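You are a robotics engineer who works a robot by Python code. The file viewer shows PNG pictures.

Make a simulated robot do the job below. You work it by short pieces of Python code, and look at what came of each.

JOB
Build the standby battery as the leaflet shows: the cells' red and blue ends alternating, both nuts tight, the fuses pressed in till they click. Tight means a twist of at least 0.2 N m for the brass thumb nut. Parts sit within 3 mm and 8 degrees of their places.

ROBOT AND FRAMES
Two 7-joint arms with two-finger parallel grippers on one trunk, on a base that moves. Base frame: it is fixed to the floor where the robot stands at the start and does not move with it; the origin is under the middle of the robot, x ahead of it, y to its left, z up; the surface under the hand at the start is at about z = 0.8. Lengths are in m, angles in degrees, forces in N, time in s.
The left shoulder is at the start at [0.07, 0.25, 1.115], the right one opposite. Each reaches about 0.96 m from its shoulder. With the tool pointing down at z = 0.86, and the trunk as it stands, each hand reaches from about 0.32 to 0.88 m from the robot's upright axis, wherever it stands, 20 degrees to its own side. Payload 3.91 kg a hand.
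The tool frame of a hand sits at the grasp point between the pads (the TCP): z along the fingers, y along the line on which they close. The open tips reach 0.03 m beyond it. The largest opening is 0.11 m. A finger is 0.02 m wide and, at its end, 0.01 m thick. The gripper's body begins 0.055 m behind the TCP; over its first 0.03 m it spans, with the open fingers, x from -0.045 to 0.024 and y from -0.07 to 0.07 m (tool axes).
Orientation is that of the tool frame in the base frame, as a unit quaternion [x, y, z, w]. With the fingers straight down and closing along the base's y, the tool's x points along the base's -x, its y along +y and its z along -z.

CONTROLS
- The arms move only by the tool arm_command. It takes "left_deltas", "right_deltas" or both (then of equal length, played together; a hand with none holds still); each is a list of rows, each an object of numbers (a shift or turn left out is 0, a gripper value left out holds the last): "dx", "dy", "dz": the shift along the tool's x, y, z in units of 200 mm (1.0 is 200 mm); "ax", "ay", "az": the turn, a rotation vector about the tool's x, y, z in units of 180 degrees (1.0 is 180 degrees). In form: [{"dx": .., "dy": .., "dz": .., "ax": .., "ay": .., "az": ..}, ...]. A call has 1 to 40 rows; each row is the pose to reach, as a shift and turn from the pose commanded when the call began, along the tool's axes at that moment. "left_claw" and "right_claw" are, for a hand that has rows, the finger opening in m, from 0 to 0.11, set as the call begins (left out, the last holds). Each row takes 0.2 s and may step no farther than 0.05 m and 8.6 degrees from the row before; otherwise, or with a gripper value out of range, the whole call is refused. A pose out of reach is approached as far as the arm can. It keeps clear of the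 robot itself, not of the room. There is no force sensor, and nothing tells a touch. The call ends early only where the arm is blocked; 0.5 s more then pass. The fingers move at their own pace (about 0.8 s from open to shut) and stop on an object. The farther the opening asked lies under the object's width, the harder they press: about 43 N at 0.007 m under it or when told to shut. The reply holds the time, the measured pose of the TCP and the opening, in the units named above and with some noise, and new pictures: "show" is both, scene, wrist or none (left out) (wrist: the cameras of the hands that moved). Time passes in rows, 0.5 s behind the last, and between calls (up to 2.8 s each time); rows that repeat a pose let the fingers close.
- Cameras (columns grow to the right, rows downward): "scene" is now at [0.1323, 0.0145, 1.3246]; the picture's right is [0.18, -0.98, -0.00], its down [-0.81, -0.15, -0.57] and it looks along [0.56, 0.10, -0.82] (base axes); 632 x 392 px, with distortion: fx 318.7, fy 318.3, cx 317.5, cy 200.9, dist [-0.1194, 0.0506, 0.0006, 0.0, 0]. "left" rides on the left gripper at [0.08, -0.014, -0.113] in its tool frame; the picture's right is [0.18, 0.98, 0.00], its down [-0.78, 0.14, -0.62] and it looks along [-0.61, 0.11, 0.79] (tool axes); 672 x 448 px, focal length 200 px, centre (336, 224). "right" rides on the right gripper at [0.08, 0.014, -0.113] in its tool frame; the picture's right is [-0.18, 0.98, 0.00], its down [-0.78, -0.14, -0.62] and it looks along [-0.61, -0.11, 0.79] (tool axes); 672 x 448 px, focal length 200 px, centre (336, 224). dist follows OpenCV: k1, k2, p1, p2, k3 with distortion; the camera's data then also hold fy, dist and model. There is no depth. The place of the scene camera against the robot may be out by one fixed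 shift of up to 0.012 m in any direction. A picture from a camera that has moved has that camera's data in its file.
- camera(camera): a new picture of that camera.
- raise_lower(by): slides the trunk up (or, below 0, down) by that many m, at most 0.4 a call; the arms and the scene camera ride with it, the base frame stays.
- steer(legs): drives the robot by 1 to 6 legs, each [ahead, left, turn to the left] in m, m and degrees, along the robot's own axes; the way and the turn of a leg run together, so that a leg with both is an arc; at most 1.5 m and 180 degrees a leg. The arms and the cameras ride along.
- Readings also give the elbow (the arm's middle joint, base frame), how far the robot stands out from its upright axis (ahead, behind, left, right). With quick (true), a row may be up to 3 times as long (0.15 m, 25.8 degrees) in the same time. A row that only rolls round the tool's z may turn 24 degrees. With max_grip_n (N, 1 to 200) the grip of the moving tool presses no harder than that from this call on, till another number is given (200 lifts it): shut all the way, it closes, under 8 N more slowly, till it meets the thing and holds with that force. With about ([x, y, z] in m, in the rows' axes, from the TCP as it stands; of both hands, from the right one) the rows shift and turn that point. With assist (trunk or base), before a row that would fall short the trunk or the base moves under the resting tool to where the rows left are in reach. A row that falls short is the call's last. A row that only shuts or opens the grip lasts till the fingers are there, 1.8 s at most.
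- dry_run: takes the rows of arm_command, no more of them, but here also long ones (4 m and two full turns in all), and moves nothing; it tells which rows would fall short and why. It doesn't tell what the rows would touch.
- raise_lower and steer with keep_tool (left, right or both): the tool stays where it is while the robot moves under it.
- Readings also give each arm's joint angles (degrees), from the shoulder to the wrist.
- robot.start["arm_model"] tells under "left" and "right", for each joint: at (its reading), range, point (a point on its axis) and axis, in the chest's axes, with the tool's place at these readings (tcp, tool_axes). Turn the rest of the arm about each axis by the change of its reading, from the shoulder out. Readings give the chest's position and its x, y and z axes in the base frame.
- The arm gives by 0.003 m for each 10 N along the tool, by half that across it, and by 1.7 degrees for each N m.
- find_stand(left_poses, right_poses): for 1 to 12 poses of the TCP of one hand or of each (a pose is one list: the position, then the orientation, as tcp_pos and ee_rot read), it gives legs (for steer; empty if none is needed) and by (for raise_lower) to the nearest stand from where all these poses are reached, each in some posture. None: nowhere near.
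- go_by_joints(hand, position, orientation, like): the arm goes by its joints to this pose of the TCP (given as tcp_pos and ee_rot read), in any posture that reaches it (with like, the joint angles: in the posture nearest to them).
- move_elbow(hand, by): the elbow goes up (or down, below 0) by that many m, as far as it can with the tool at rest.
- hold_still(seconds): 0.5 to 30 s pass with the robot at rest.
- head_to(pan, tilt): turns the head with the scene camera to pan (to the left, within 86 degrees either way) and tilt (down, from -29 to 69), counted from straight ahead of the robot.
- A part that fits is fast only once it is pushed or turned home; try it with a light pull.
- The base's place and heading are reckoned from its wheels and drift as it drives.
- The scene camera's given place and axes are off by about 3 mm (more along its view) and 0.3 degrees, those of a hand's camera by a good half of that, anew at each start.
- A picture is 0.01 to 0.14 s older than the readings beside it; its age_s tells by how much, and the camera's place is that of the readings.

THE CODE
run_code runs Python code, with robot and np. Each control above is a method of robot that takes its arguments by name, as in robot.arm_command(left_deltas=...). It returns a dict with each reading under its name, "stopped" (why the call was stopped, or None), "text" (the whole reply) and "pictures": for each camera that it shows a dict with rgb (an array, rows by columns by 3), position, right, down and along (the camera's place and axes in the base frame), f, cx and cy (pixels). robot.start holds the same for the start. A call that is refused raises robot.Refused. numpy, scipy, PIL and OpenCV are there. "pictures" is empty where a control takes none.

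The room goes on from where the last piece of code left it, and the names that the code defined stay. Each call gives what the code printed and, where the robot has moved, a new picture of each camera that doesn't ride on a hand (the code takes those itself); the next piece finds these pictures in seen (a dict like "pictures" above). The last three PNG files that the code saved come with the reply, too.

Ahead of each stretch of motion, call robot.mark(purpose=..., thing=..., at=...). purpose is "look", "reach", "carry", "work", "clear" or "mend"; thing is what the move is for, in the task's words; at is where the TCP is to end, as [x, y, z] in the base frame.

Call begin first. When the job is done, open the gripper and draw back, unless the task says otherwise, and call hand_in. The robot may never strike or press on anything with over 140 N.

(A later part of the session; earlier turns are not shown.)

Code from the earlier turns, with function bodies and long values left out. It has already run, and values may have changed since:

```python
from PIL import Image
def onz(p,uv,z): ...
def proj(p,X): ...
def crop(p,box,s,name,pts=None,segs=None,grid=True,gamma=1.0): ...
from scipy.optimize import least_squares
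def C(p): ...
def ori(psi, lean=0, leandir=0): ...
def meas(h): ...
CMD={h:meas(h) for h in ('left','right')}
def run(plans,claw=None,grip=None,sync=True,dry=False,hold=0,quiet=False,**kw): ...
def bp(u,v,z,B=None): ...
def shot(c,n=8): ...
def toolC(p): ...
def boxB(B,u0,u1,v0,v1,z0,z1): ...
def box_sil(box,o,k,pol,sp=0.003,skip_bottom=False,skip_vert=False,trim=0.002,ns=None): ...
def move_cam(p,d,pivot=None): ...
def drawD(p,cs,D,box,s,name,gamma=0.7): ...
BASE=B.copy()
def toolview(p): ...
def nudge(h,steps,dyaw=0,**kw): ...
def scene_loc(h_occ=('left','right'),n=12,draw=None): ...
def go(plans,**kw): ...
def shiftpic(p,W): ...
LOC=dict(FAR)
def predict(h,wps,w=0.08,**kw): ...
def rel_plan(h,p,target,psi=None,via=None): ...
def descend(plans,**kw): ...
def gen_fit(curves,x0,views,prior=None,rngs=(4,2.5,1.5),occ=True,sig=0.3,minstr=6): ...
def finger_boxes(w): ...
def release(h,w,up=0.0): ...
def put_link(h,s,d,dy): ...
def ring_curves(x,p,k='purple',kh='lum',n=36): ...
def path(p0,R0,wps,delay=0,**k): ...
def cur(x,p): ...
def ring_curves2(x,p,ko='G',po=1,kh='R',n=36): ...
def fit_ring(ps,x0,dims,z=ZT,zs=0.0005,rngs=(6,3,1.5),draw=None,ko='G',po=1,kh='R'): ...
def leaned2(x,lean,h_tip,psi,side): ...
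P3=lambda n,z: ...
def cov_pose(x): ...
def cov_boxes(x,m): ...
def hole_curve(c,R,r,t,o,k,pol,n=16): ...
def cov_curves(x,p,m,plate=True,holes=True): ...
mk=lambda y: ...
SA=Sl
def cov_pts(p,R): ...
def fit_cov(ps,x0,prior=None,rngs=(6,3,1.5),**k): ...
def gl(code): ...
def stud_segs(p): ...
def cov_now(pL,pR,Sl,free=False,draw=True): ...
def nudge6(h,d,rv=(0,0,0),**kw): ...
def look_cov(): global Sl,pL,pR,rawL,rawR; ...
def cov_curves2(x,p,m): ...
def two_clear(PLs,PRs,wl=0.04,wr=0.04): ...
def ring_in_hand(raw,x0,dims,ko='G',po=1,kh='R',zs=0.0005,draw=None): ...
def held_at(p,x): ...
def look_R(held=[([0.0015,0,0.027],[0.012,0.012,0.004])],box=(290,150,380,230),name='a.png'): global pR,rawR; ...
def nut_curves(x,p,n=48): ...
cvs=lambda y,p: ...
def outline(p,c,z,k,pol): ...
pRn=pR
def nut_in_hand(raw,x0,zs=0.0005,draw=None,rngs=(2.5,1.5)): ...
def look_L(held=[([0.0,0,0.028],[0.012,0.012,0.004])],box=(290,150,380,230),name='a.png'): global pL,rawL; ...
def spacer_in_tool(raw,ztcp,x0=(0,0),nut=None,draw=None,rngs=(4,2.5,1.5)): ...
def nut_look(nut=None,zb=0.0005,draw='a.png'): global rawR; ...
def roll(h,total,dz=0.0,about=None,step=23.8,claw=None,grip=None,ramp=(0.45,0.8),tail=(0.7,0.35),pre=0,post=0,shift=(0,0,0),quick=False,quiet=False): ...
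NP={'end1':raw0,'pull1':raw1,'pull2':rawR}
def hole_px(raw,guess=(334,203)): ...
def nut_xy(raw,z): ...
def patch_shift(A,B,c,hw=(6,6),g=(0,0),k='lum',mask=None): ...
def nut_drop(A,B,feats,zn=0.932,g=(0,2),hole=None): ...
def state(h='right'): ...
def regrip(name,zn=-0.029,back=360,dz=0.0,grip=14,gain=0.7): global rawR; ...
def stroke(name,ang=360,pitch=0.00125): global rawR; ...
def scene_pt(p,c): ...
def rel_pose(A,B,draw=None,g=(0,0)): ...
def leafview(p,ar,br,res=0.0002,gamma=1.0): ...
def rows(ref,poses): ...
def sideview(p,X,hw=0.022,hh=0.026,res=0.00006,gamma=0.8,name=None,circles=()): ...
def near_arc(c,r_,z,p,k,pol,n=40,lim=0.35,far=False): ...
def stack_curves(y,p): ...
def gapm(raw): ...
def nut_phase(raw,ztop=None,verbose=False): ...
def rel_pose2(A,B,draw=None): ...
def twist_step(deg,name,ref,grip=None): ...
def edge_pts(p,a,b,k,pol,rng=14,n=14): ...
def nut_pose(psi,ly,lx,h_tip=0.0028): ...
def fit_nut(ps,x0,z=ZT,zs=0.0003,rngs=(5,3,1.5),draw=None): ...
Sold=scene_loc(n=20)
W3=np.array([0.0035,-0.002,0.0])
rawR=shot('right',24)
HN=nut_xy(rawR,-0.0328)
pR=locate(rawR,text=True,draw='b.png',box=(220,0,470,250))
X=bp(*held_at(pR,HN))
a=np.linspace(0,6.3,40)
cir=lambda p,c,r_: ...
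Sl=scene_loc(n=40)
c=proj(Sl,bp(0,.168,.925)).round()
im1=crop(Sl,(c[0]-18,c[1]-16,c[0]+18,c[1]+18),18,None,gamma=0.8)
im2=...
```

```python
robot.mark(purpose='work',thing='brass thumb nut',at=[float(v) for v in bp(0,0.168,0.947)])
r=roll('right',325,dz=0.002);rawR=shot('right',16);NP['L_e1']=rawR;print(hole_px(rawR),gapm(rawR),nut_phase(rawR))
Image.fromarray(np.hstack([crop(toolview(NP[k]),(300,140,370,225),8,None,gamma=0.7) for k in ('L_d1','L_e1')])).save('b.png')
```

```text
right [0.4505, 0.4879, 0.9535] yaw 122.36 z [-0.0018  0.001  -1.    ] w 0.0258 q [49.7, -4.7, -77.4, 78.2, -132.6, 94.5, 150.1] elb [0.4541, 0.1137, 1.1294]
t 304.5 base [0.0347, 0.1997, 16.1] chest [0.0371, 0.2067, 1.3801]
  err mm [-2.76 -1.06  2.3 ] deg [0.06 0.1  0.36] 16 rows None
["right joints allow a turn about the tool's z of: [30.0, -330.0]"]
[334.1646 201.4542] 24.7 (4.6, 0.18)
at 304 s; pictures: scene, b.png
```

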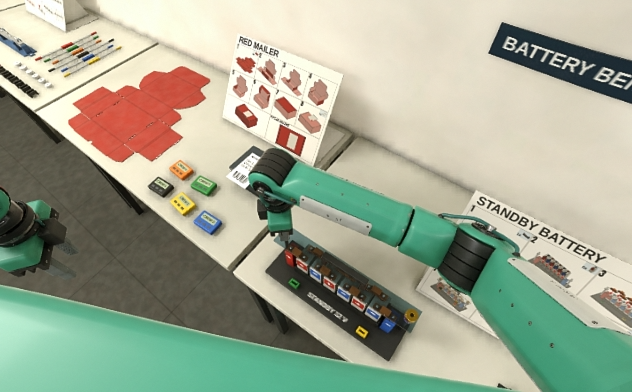

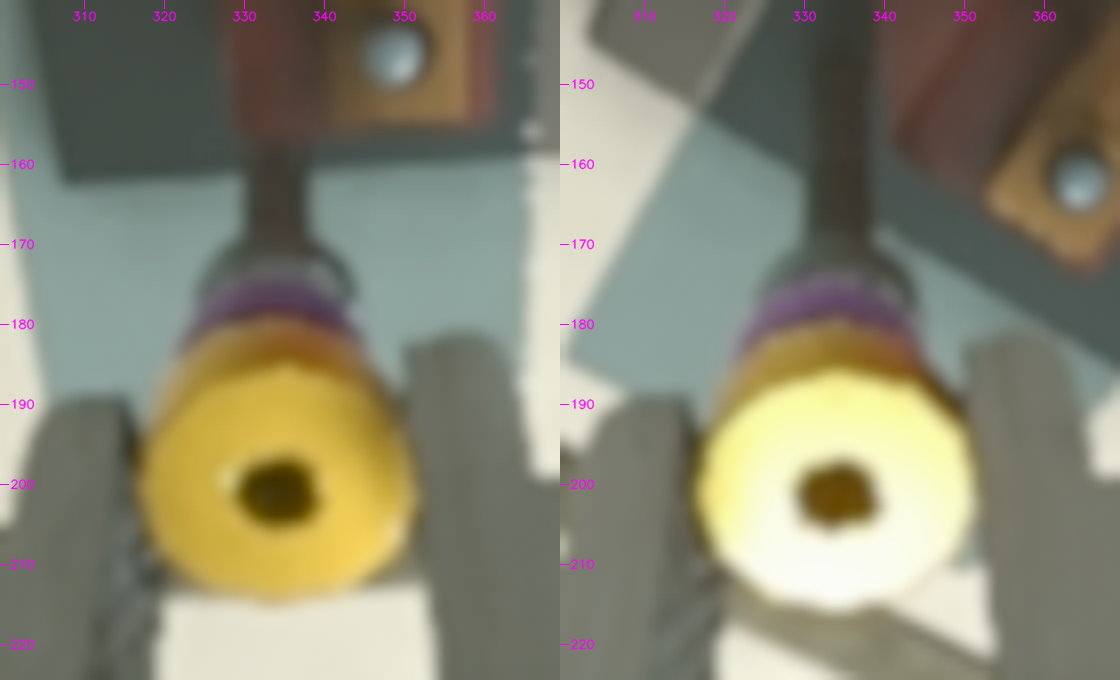

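```python
regrip('L2',zn=-0.030,back=325,dz=0.0005,grip=20,gain=0.6)
featsL=[((349,146),0.896,(6,6),'lum'),((349,91),0.896,(6,6),'lum'),((310,94),0.896,(6,6),'lum'),((302,20),0.896,(7,7),'lum'),((345,17),0.896,(7,7),'lum'),((389,68),0.824,(9,6),'green'),((387,94),0.824,(9,6),'green'),((308,161),0.8116,(7,7),'lum'),((393,157),0.8116,(7,7),'lum'),((390,22),0.8116,(9,9),'lum'),((419,195),0.80,(7,7),'lum'),((334,170),0.90,(11,3),'lum')]
crop(toolview(NP['L_d1']),(220,0,470,250),4,'a.png',pts=[f[0] for f in featsL],gamma=0.8)
g_=hole_px(NP['gL2'])-hole_px(NP['L_d1']);nut_drop(NP['L_d1'],NP['gL2'],featsL,g=g_);print(gapm(NP['gL2']),nut_phase(NP['gL2']))
```

```text
open  p [0.452  0.4876 0.9501] err [-1.3 -1.4 -0.6] rot [-0.08  0.08  0.25] w 0.0378 q7 -162.2
  nut in tool [ -1.4  -0.6 -30. ]
["right joints allow a turn about the tool's z of: [360.0, -10.0]"]
shut  p [0.4536 0.4884 0.9508] err [-0.5 -0.9  0.1] rot [-0.08 -0.08  0.08] w 0.0257 q7 -162.0
  hole [334.1046 202.6138]
cam [-0.41  1.07 -3.69] [-0.3  -0.2   0.02] [ 0.   -0.41  0.   -0.04  0.01  0.1   0.29 -0.29 -0.2   0.11  0.26 -0.01 -0.25  0.04  0.2   0.12 -0.13  0.04  0.01 -0.1  -0.   -0.02 -0.03  0.06]
nut dz mm -1.25 [0.073  0.0007]
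24.0 (8.8, 0.14)
at 310 s; pictures: scene, a.png
```

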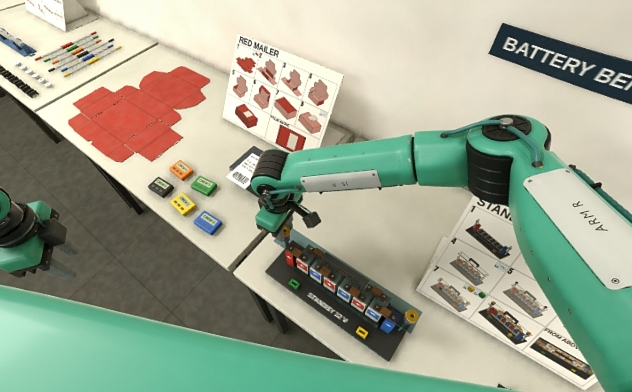

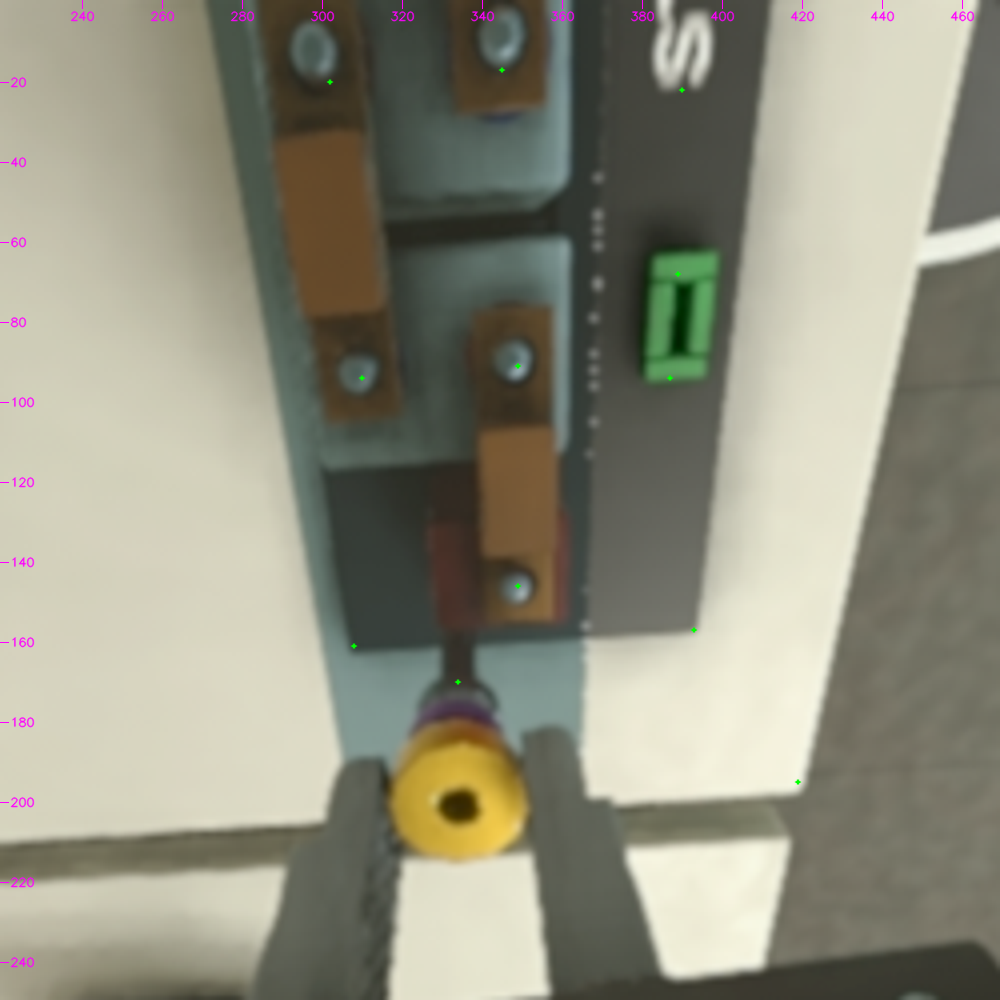

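```python
def dropL(k): g_=hole_px(NP[k])-hole_px(NP['L_d1']);nut_drop(NP['L_d1'],NP[k],featsL,g=g_);print('  gapm',gapm(NP[k]),'phase',nut_phase(NP[k]))
featsL=[f for f in featsL if f[0][1]>30]
stroke('L2',330);print(nut_phase(NP['eL2']))
regrip('L3',zn=-0.029,back=330,grip=20,gain=0.5);dropL('gL3')
stroke('L3',330);print(nut_phase(NP['eL3']))
regrip('L4',zn=-0.029,back=330,grip=20,gain=0.5);dropL('gL4')
Image.fromarray(np.hstack([crop(toolview(NP[k]),(300,140,370,225),6,None,gamma=0.7) for k in ('gL2','gL3','gL4')])).save('b.png')
```

```text
turn  p [0.4526 0.4849 0.9503] err [-1.5 -4.4  0.7] rot [-0.2   0.12 -0.09] w 0.0244 q7 155.0 None
  hole [334.9823 206.4432]
(-6.8, 0.19)
open  p [0.4526 0.4893 0.9489] err [-1.5  0.  -0.7] rot [0.09 0.24 0.25] w 0.0384 q7 -162.6
  nut in tool [  0.1   0.1 -29. ]
["right joints allow a turn about the tool's z of: [360.0, -10.0]"]
shut  p [0.4521 0.4889 0.9489] err [-2.  -0.4 -0.7] rot [0.   0.16 0.25] w 0.0260 q7 -162.3
  hole [334.0518 202.5115]
cam [ 0.24  1.07 -4.88] [-0.25 -0.1   0.34] [-0.19 -0.02  0.02  0.07 -0.02 -0.31  0.19 -0.05 -0.15  0.04  0.38  0.03 -0.11  0.04  0.01 -0.05  0.09  0.05]
nut dz mm -2.16 [0.0199 0.0001]
  gapm 22.6 phase (-8.5, 0.15)
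turn  p [0.4538 0.4873 0.9482] err [-0.3 -2.  -0.2] rot [-0.32 -0.08  0.07] w 0.0243 q7 155.3 None
  hole [334.5256 205.2886]
(7.5, 0.2)
open  p [0.4539 0.4891 0.9477] err [-0.2 -0.2 -0.7] rot [0.   0.16 0.41] w 0.0383 q7 -162.6
  nut in tool [ -0.    0.2 -29. ]
["right joints allow a turn about the tool's z of: [360.0, -10.0]"]
shut  p [0.4539 0.4893 0.9478] err [-0.2  0.  -0.6] rot [0.   0.   0.25] w 0.0259 q7 -162.1
  hole [333.8617 201.9182]
cam [-0.05  1.76 -6.55] [-0.22 -0.1   0.02] [-0.18 -0.03 -0.01 -0.11  0.12  0.05  0.09 -0.04 -0.   -0.    0.17  0.14 -0.18  0.01 -0.03 -0.03 -0.03  0.08]
nut dz mm -3.61 [0.1379 0.0009]
  gapm 21.8 phase (8.1, 0.18)
at 328 s; pictures: scene, b.png
```

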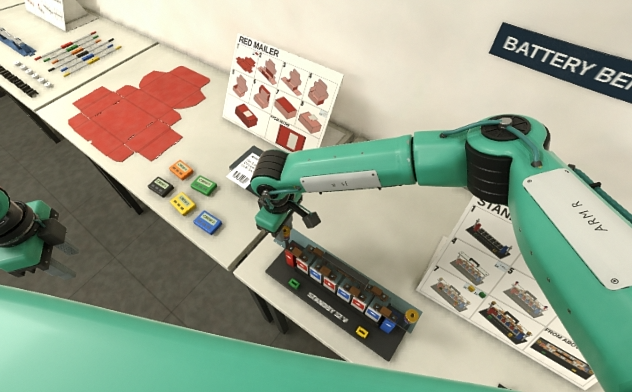

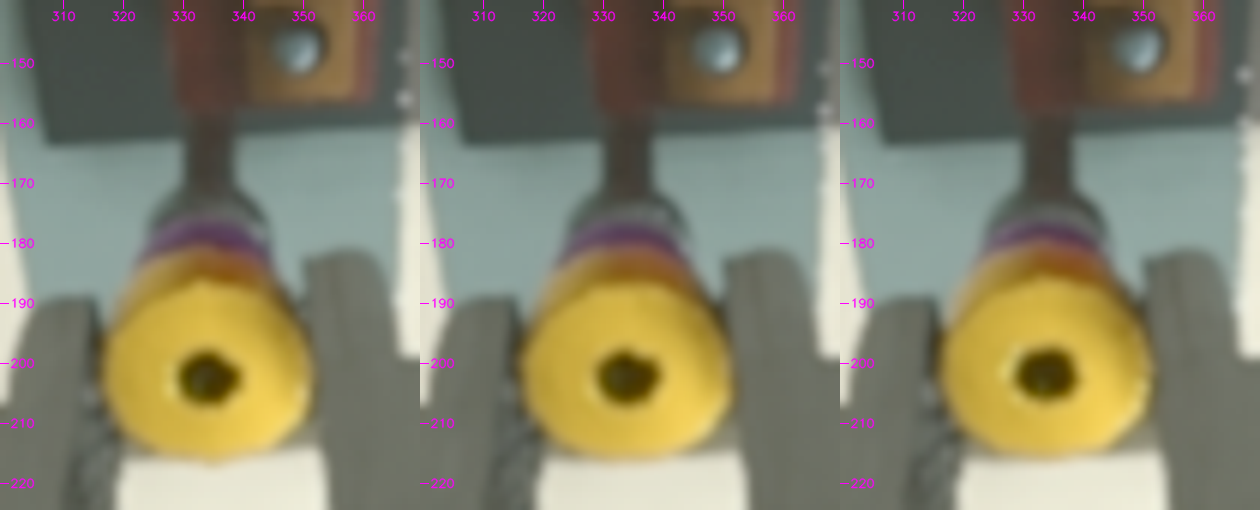

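```python
stroke('L4',330);print(nut_phase(NP['eL4']))
regrip('L5',zn=-0.029,back=315,grip=20,gain=0.5);print(nut_phase(NP['oL5']),nut_phase(NP['gL5']),gapm(NP['gL5']))
Image.fromarray(np.hstack([crop(toolview(NP[k]),(300,140,370,225),6,None,gamma=0.7) for k in ('gL4','eL4','gL5')])).save('b.png')
```

```text
turn  p [0.4521 0.4862 0.946 ] err [-2.  -3.1 -1.3] rot [-0.2   0.12 -0.18] w 0.0244 q7 156.3 None
  hole [334.4493 206.133 ]
(-8.9, 0.18)
open  p [0.4524 0.4891 0.9464] err [-1.7 -0.2 -0.9] rot [0.09 0.07 0.02] w 0.0383 q7 -147.2
  nut in tool [ -0.8   1.1 -29. ]
["right joints allow a turn about the tool's z of: [340.0, -20.0]"]
shut  p [0.453  0.4879 0.9475] err [-1.3 -0.7  0.2] rot [-0.07  0.09  0.18] w 0.0243 q7 -147.4
  hole [334.3685 202.0445]
(7.1, 0.18) (7.7, 0.25) 20.4
at 337 s; pictures: scene, b.png
```

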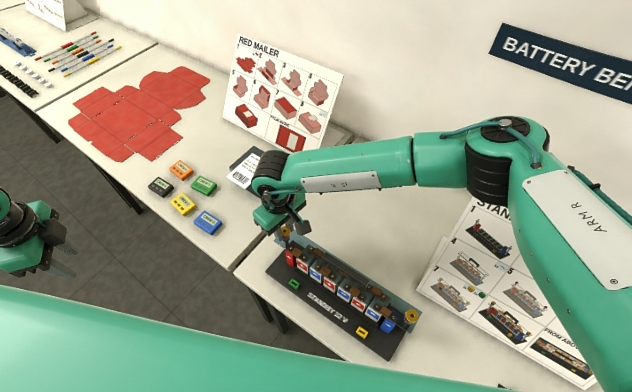

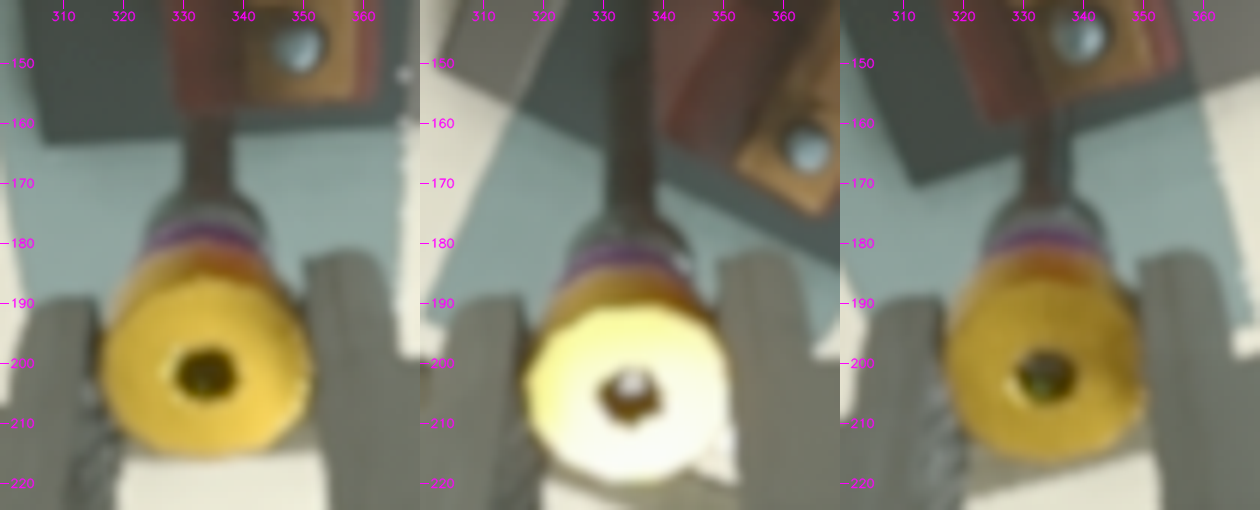

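```python
stroke('L5',195);print(nut_phase(NP['eL5']),gapm(NP['eL5']))
Image.fromarray(np.hstack([crop(toolview(NP[k]),(300,140,370,225),8,None,gamma=0.7) for k in ('gL5','eL5')])).save('b.png')
```

```text
turn  p [0.4542 0.4883 0.9465] err [-0.1 -0.3 -0.1] rot [ 0.01 -0.26 -0.28] w 0.0247 q7 43.9 None
  hole [334.7766 208.6781]
(-11.2, 0.08) 22.7
at 340 s; pictures: scene, b.png
```

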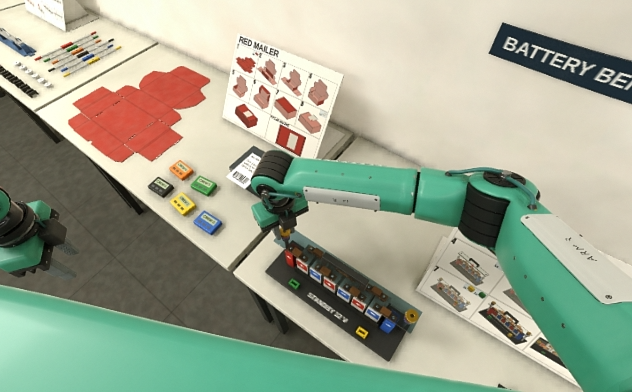

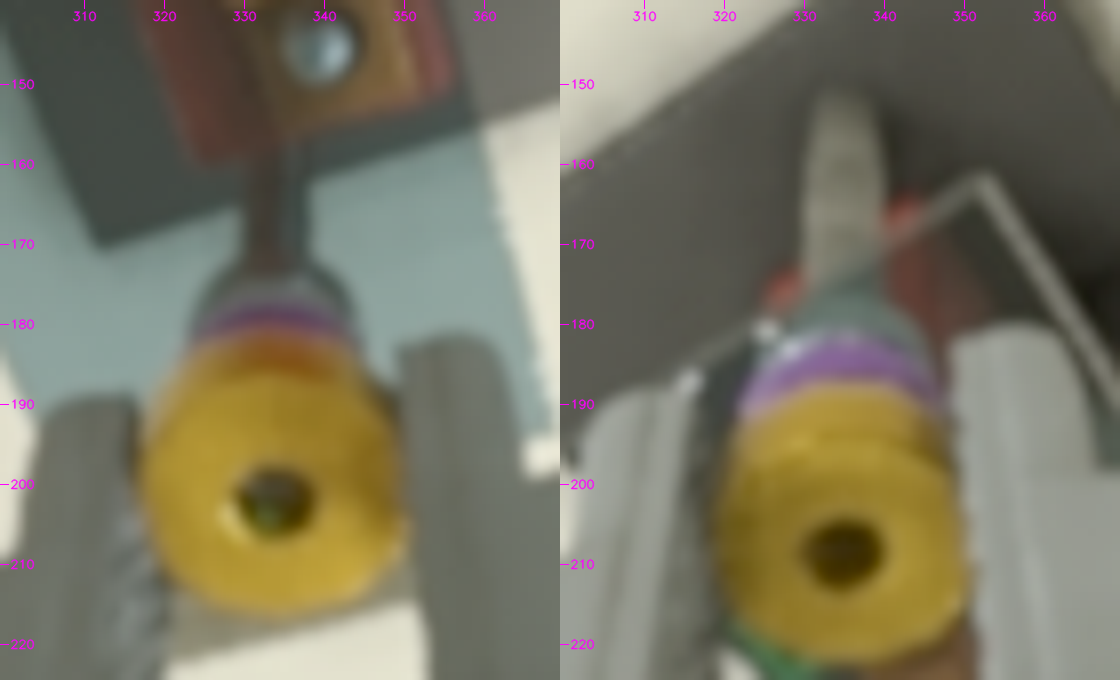

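```python
twist_step(2.0,'tL1','eL5',grip=38)
crop(toolview(NP['tL1']),(0,0,672,250),2,'a.png',gamma=0.8);print(hole_px(NP['tL1'],(334,208)))
```

```text
p [0.454  0.4879 0.9466] err [-0.3 -0.7  0. ] rot [ 0.05 -0.1   0.03] w 0.0242 q7 45.5
yaw change -1.16 n 19 med 0.21 shift [ 1.4 -0.4  0.7]
   phase (-8.1, 0.19)
[334.7759 208.3076]
at 341 s; pictures: scene, a.png
```

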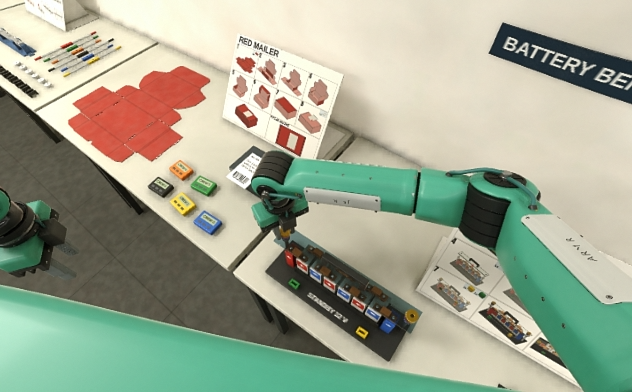

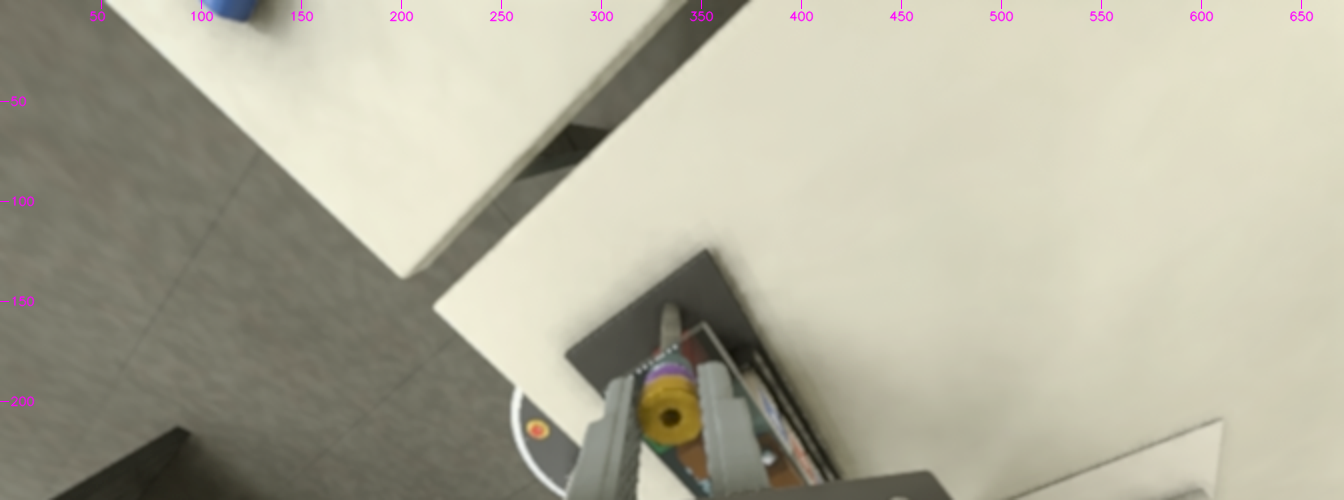

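```python
featsT=[((201,136),0.80,(7,7),'lum'),((218,152),0.80,(7,7),'lum'),((352,126),0.8116,(7,7),'lum'),((284,177),0.8116,(7,7),'lum'),((609,211),0.803,(8,8),'lum'),((116,9),0.815,(12,6),'lum'),((268,214),0.3,(7,7),'red'),((90,215),0.05,(8,8),'lum'),((383,228),0.896,(5,5),'lum'),((351,163),0.909,(5,5),'lum')]
def yaw_by(A,B,feats,dpsi):
    pA=C(A);t=toolC(pA)[0];guess=move_cam(pA,np.r_[0,0,0,0,0,np.radians(dpsi)],t);obs=[]
    for c,z,hw,k in feats:
        X=onz(pA,np.array(c,float),z);s,q=patch_shift(A,B,c,hw,proj(guess,X)-c,k);obs.append((X,np.array(c)+s))
    s=least_squares(lambda d:np.ravel([(proj(move_cam(pA,d,t),X)-uv)/0.1 for X,uv in obs]),np.zeros(6),loss='soft_l1',x_scale=1e-3)
    print('turn',np.round(np.degrees(s.x[3:]),2),'shift',np.round(s.x[:3]*1000,1),'res',np.round(np.median(np.abs(s.fun))*0.1,2))
yaw_by(NP['eL5'],NP['tL1'],featsT,-1.3)
r=roll('right',2.0,quiet=True);print(state());NP['tL2']=shot('right',16);yaw_by(NP['tL1'],NP['tL2'],featsT,-1.0);print(nut_phase(NP['tL2']))
```

```text
turn [ 0.26 -0.3  -1.13] shift [-0.3 -0.3 -0.2] res 0.1
p [0.4536 0.487  0.947 ] err [-0.7 -1.6  0.4] rot [ 0.05 -0.1   0.49] w 0.0242 q7 47.2
turn [-0.08 -0.   -1.68] shift [-0.3 -0.2 -0.2] res 0.07
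(-11.7, 0.09)
at 341 s; pictures: scene
```

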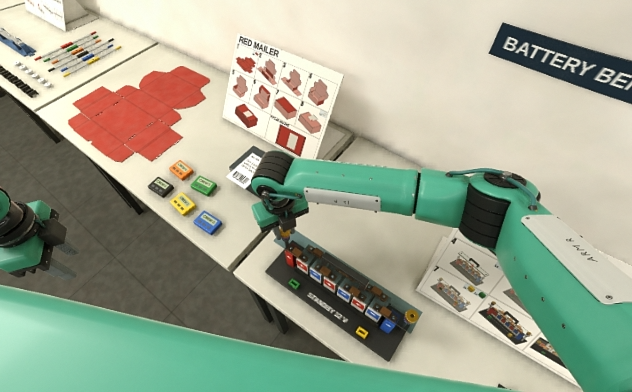

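```python
robot.mark(purpose='clear',thing='brass thumb nut',at=[float(v) for v in CMD['right'][0]+[0,0,0.04]])
r=release('right',0.04);print(state());NP['rL']=shot('right',24);yaw_by(NP['tL2'],NP['rL'],featsT,-0.8);print(nut_phase(NP['rL']),gapm(NP['rL']))
Image.fromarray(np.hstack([crop(toolview(NP[k]),(305,160,365,230),9,None,gamma=0.7) for k in ('tL2','rL')])).save('a.png')
print(LOC['fg'],LOC['fy'],BASE)
crop(pRn,(170,0,290,90),9,'b.png',gamma=0.7)
crop(C(NP['side1']),(336,0,672,230),3,'c.png',gamma=0.7)
```

```text
["right joints allow a turn about the tool's z of: [140.0, -220.0]"]
p [0.4527 0.4879 0.9466] err [-1.6 -0.7  0. ] rot [-0.15 -0.2  -0.02] w 0.0400 q7 47.7
turn [-0.14  0.03 -0.98] shift [-1.7  0.5  0.1] res 0.08
(-7.5, 0.13) 22.4
[ 0.3666 -0.1316 -9.2189] [ 0.3564 -0.1905 -9.2189] [ 0.4253  0.3197 -9.6046]
at 342 s; pictures: scene, a.png, b.png, c.png
```

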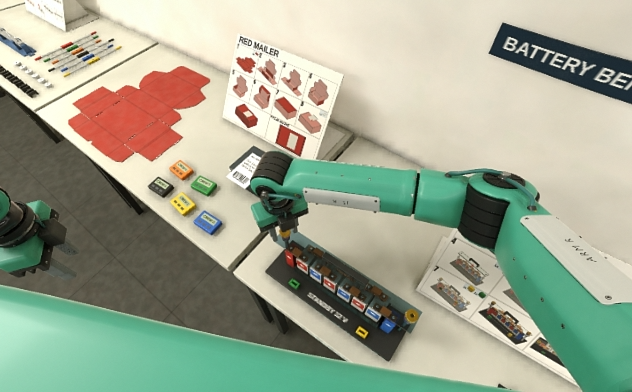

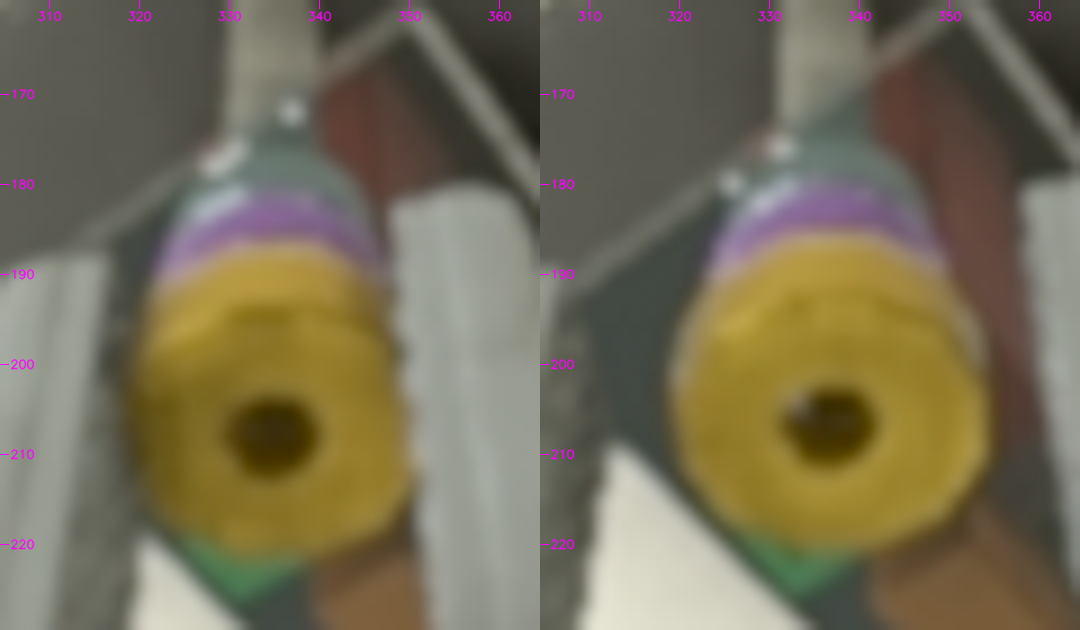

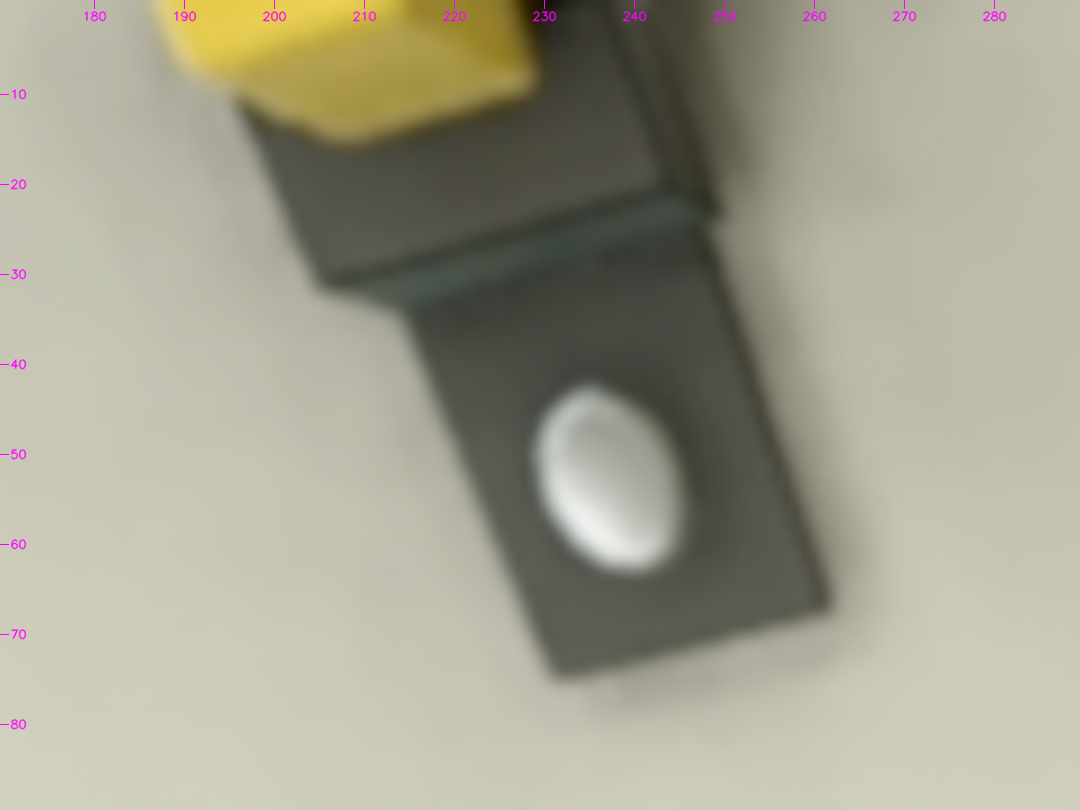

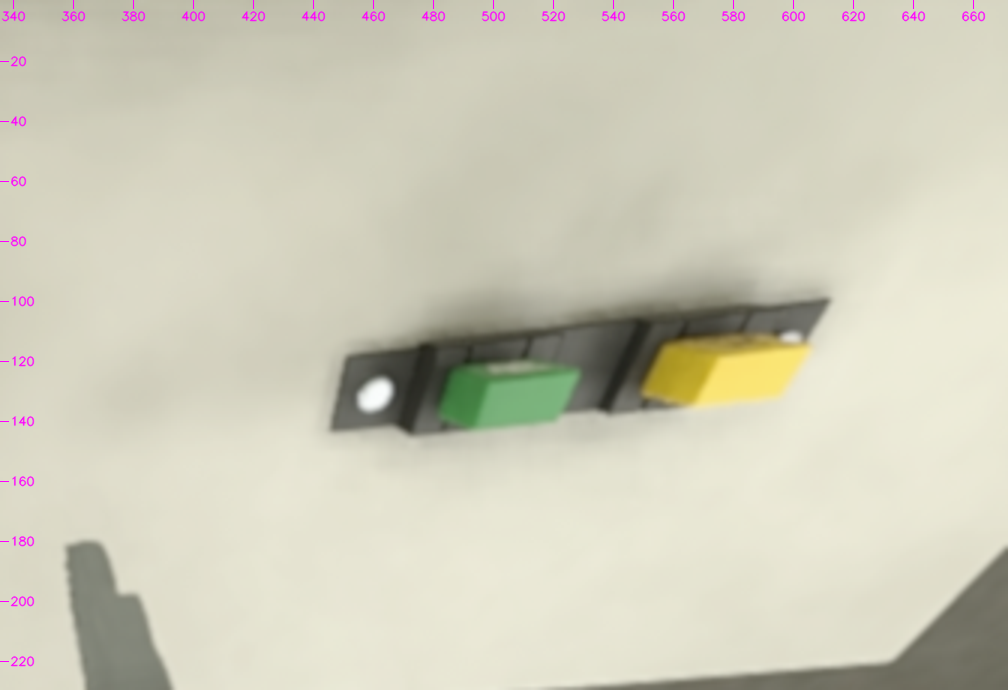

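```python
def fuse_curves(x,p,dims,k):
    b=boxB((x[0],x[1],x[2]),-dims[0],dims[0],-dims[1],dims[1],x[3]-dims[2],x[3])
    return [('f',)+c for c in box_sil(b,p['position'],k,-1,ns=(5,8,4),trim=0.0015)]
vs=[shiftpic(C(NP['side1']),W3),shiftpic(SA,W3),shiftpic(pRn,W3),shiftpic(Sold,W3)]
for v in vs: v['gb']=[]
cv=lambda y,p:fuse_curves([y[0],y[1],y[4],y[5]],p,y[6:9],'green')+fuse_curves([y[2],y[3],y[4],y[5]],p,y[6:9],'yellow')
y0=np.r_[LOC['fg'][:2],LOC['fy'][:2],-9.2,0.825,0.007,0.011,0.012]
y,info=gen_fit(cv,y0,vs,rngs=(6,4,2.5,1.5));print(y,info['n'],info['med'])
drawD(vs[0],cv(y,vs[0]),info['Ds'][0],(440,90,620,160),7,'a.png',gamma=0.7)
drawD(vs[1],cv(y,vs[1]),info['Ds'][1],(395,310,470,360),14,'b.png',gamma=0.7)
FD=y[6:9];FZ=y[5];LOC['fg']=np.r_[y[:2],y[4]];LOC['fy']=np.r_[y[2:4],y[4]]
```

```text
[ 0.3645 -0.1318  0.355  -0.1913 -7.8247  0.8263  0.0065  0.0114  0.0186] 202 0.2
at 342 s; pictures: a.png, b.png
```

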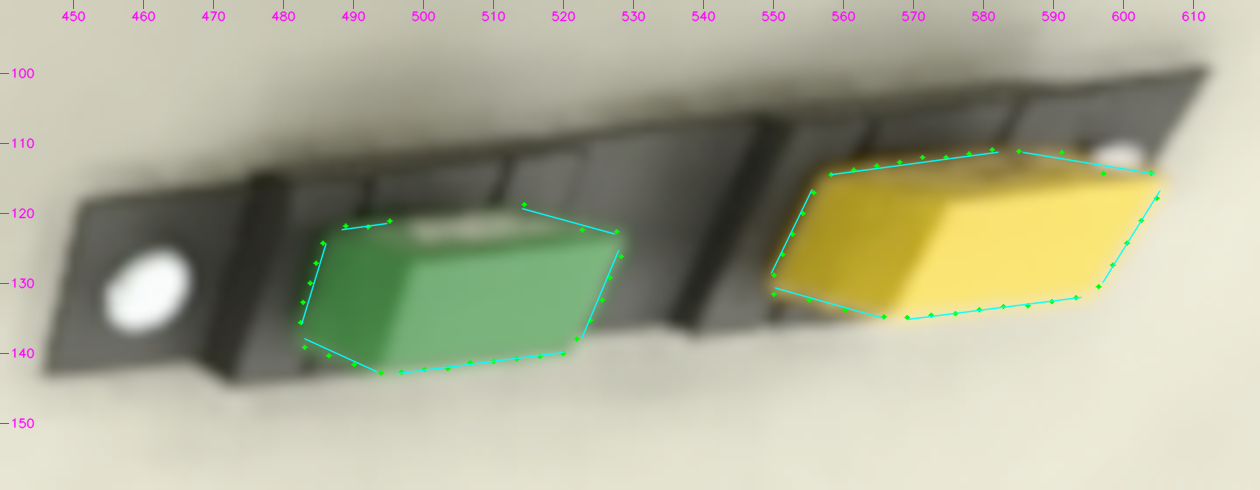

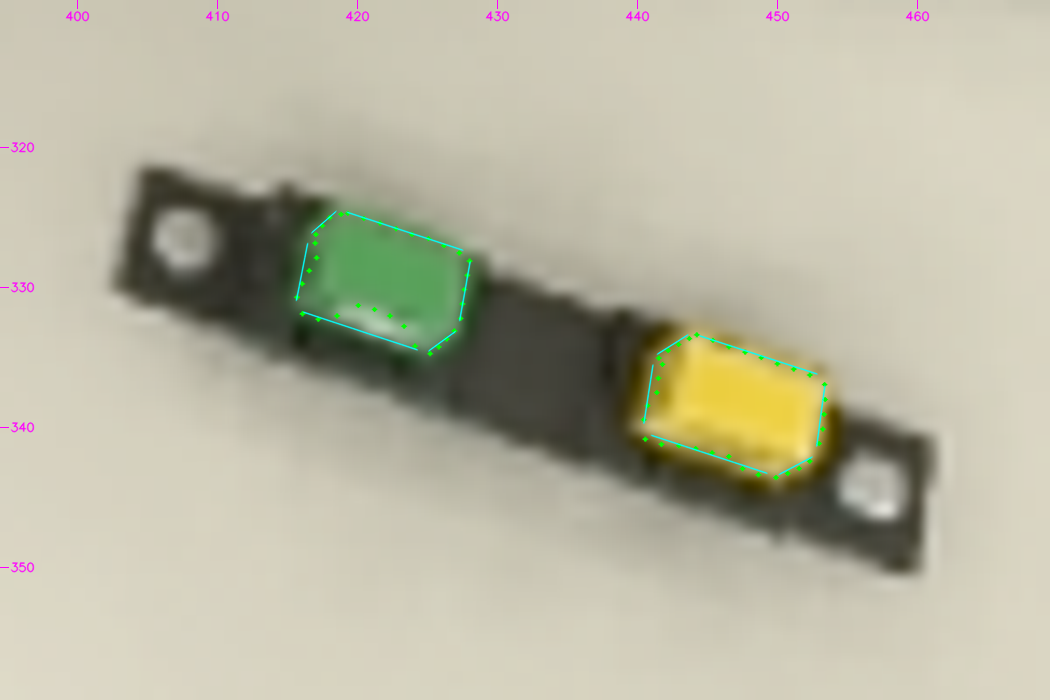

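```python
pr,Rr=meas('right');fg=LOC['fg'];psi_f=-8.8
wpR=[(pr+[0,0,0.05],ori(-122)),(bp(-0.03,-0.10,1.0),ori(-75)),(np.r_[fg[:2]+[0.002,0.06],0.95],ori(-18)),(np.r_[fg[:2],0.905],ori(psi_f)),(np.r_[fg[:2],0.872],ori(psi_f))]
predict('right',wpR,0.04,step=0.045,astep=8)
run({'right':wpR},dry=True,step=0.045,astep=8);
```

```text
[0.453 0.488 0.971] [  65.   -4.  -95.   79. -114.   83.   46.] 0 [0.51 0.13 1.22] arm 154 hand (330, 430)
[0.446 0.465 0.997] [  67.   -0.  -94.   87. -112.   85.   42.] 0 [0.52 0.1  1.23] arm 152 hand (320, 443)
[0.434 0.422 0.997] [  68.    5.  -96.   95. -113.   84.   38.] 0 [0.53 0.07 1.23] arm 144 hand (290, 451)
[0.422 0.379 0.998] [  68.   11.  -98.  104. -113.   84.   34.] 0 [0.54 0.03 1.24] arm 141 hand (262, 458)
[0.41  0.336 0.999] [  69.   16. -100.  111. -115.   83.   29.] 0 [ 0.54 -0.    1.24] arm 141 hand (234, 462)
[0.398 0.294 0.999] [  70.   21. -103.  118. -116.   82.   24.] 0 [ 0.55 -0.04  1.25] arm 144 hand (212, 465)
[0.386 0.251 0.999] [  71.   26. -105.  125. -118.   81.   18.] 0 [ 0.55 -0.08  1.26] arm 150 hand (195, 468)
[0.379 0.208 0.996] [  72.   32. -109.  130. -121.   79.   11.] 0 [ 0.54 -0.12  1.27] arm 159 hand (181, 469)
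[0.377 0.167 0.99 ] [  72.   38. -113.  133. -124.   76.    2.] 0 [ 0.53 -0.15  1.28] arm 171 hand (170, 466)
[0.375 0.126 0.983] [  74.   44. -118.  136. -128.   73.   -8.] 0 [ 0.52 -0.2   1.29] arm 186 hand (164, 463)
[0.373 0.085 0.976] [  75.   51. -123.  138. -131.   70.  -19.] 0 [ 0.5  -0.24  1.3 ] arm 205 hand (159, 461)
[0.371 0.043 0.969] [  77.   58. -128.  139. -135.   66.  -31.] 0 [ 0.47 -0.28  1.32] arm 227 hand (154, 460)
[0.37  0.002 0.962] [  78.   66. -133.  139. -138.   63.  -44.] 0 [ 0.43 -0.31  1.34] arm 227 hand (150, 454)
[ 0.368 -0.039  0.955] [  80.   73. -137.  139. -140.   59.  -59.] 0 [ 0.39 -0.35  1.35] arm 221 hand (146, 449)
[ 0.366 -0.079  0.942] [  81.   80. -140.  136. -141.   55.  -74.] 0 [ 0.35 -0.37  1.36] arm 211 hand (139, 444)
[ 0.365 -0.115  0.917] [  80.   84. -143.  132. -142.   50.  -84.] 0 [ 0.33 -0.38  1.36] arm 195 hand (126, 439)
[ 0.365 -0.132  0.888] [  77.   82. -144.  127. -145.   44.  -84.] 0 [ 0.34 -0.38  1.35] arm 179 hand (111, 437)
[ 0.365 -0.132  0.872] [  75.   79. -144.  125. -147.   43.  -81.] 0 [ 0.35 -0.37  1.35] arm 171 hand (103, 437)
18 rows: every row is in reach
at 342 s; pictures: scene
```

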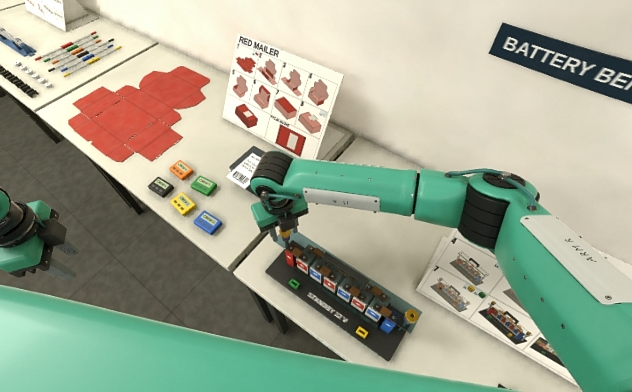

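```python
robot.mark(purpose='reach',thing='green fuse',at=[float(fg[0]),float(fg[1]),0.845])
r=go({'right':wpR},step=0.045,astep=8,grip=200)
rawR=shot('right',24);pR=C(rawR);NP['fg_h']=rawR;pFg=pR
cv=lambda y,p:fuse_curves([y[0],y[1],y[4],y[5]],p,y[6:9],'green')+fuse_curves([y[2],y[3],y[4],y[5]],p,y[6:9],'yellow')
y0=np.r_[LOC['fg'][:2],LOC['fy'][:2],-8.8,0.8265,0.0063,0.0112,0.017]
y,info=gen_fit(cv,y0,[pR],prior=lambda y:(y-y0)[5:]/[0.0003,.001,.001,.002],rngs=(6,4,2.5,1.5));print(y,info['n'],info['med'])
drawD(pR,cv(y,pR),info['Ds'][0],(230,130,400,230),7,'a.png',gamma=0.7)
crop(pR,(230,130,400,230),7,'b.png',gamma=0.7)
```

```text
right [0.3666, -0.1309, 0.8714] yaw -8.49 z [-0.0057  0.0044 -1.    ] w 0.04 q [57.5, 81.8, -123.7, 125.0, -144.7, 45.2, -87.0] elb [0.3306, -0.3835, 1.3337]
t 346.0 base [0.0346, 0.1996, 16.1] chest [0.0366, 0.2032, 1.3824]
  err mm [ 2.08  0.86 -0.6 ] deg [0.25 0.33 0.31] 18 rows
["right joints allow a turn about the tool's z of: [260.0, -90.0]"]
[ 0.3626 -0.1283  0.3531 -0.1887 -8.7943  0.8265  0.0068  0.0122  0.0182] 68 0.15
at 346 s; pictures: scene, a.png, b.png
```

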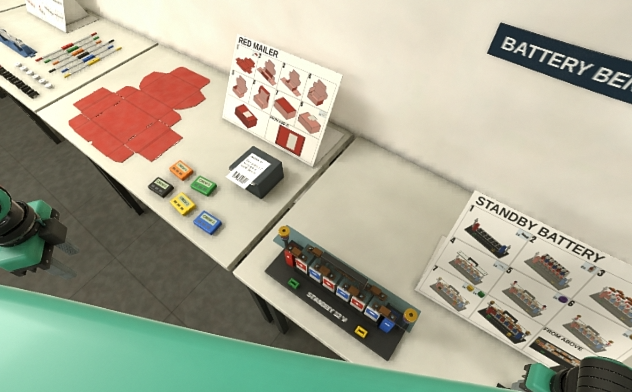

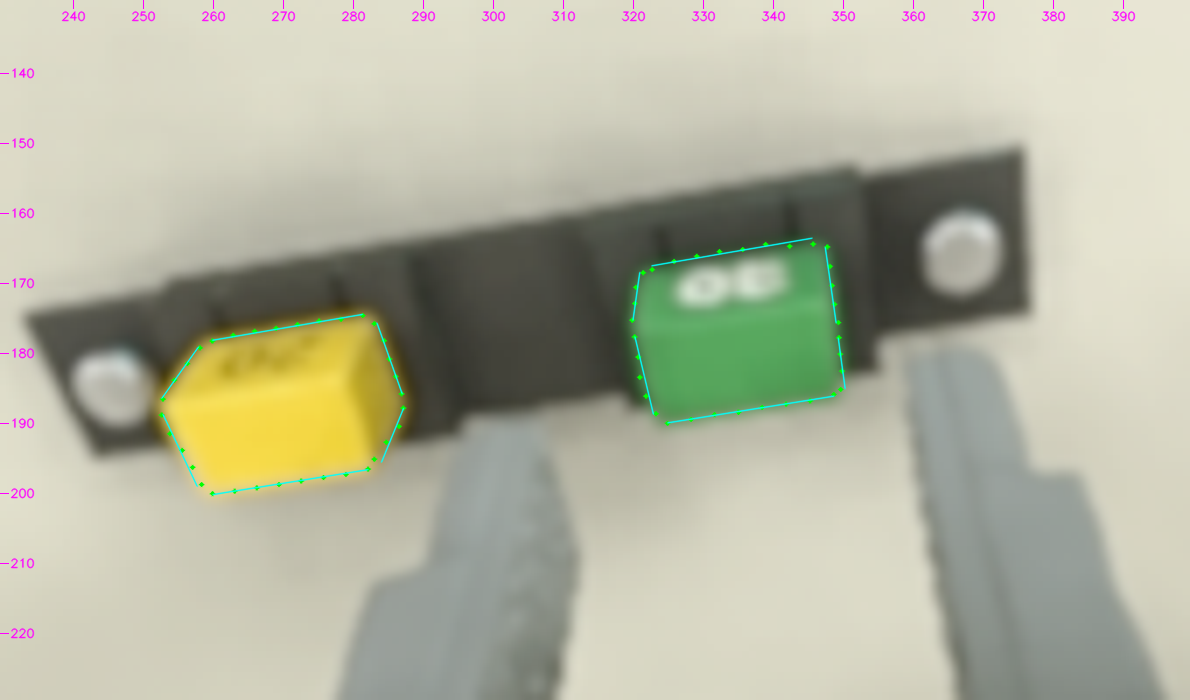

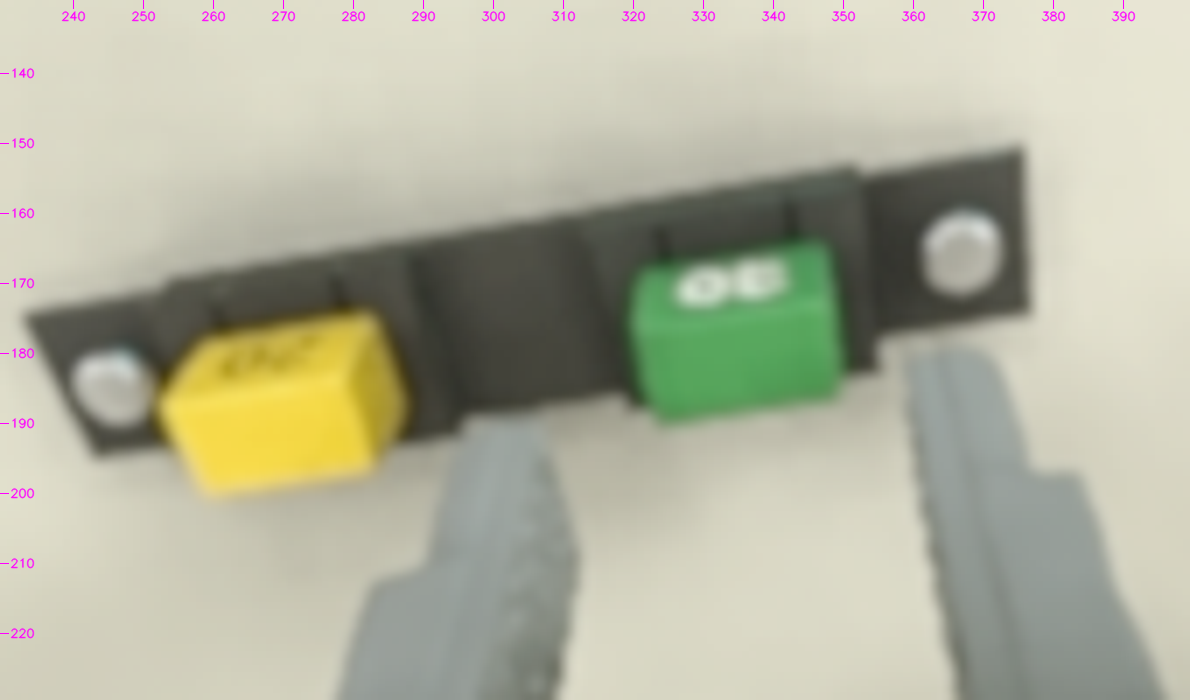

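```python
FD=np.array([0.0065,0.012,0.018]);xf=y.copy()
r=descend({'right':rel_plan('right',pR,np.r_[xf[:2],0.8435],xf[4],via=0.3)},step=0.011)
def fuse_in_hand(raw,x0,k,zs=0.0003,draw=None,free=False):
    tv=toolview(raw)|{'gb':finger_boxes(raw['w'])};x0=np.array(x0,float)
    if free:
        y0=np.r_[x0,FD];y,info=gen_fit(lambda y,p:fuse_curves(y[:4],p,y[4:],k),y0,[tv],prior=lambda y:(y-y0)/[3e-3,3e-3,3,zs,.001,.001,.002],rngs=(4,2.5,1.5),minstr=3);x=y[:4];dims=y[4:];print('dims',dims)
    else: x,info=gen_fit(lambda x,p:fuse_curves(x,p,FD,k),x0,[tv],prior=lambda x:(x-x0)/[3e-3,3e-3,3,zs],rngs=(4,2.5,1.5),minstr=3);dims=FD
    print('fuse in hand',np.round(x*[1000,1000,1,1000],2),info['n'],info['med'])
    if draw: drawD(tv,fuse_curves(x,tv,dims,k),info['Ds'][0],(295,160,375,230),12,draw,gamma=.7)
    return x
rawR=shot('right',24);NP['fg_o']=rawR;xh=fuse_in_hand(rawR,[0,0,90,-0.017],'green',draw='a.png',free=True);print(toolC(C(rawR))[0])
```

```text
right [0.3621, -0.1278, 0.8405] yaw -9.06 z [-0.0038  0.0023 -1.    ] w 0.04 q [53.7, 77.4, -123.7, 121.1, -148.7, 43.1, -81.4] elb [0.3506, -0.3726, 1.3145]
t 347.5 base [0.0346, 0.1997, 16.1] chest [0.0364, 0.2033, 1.3824]
  err mm [ 2.79  1.39 -2.76] deg [ 0.13  0.22 -0.02] 5 rows
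["right joints allow a turn about the tool's z of: [260.0, -100.0]"]
dims [0.0066 0.0124 0.0185]
fuse in hand [ -1.67  -2.25  88.82 -16.98] 34 0.26
[ 0.3626 -0.1281  0.841 ]
at 347 s; pictures: scene, a.png
```

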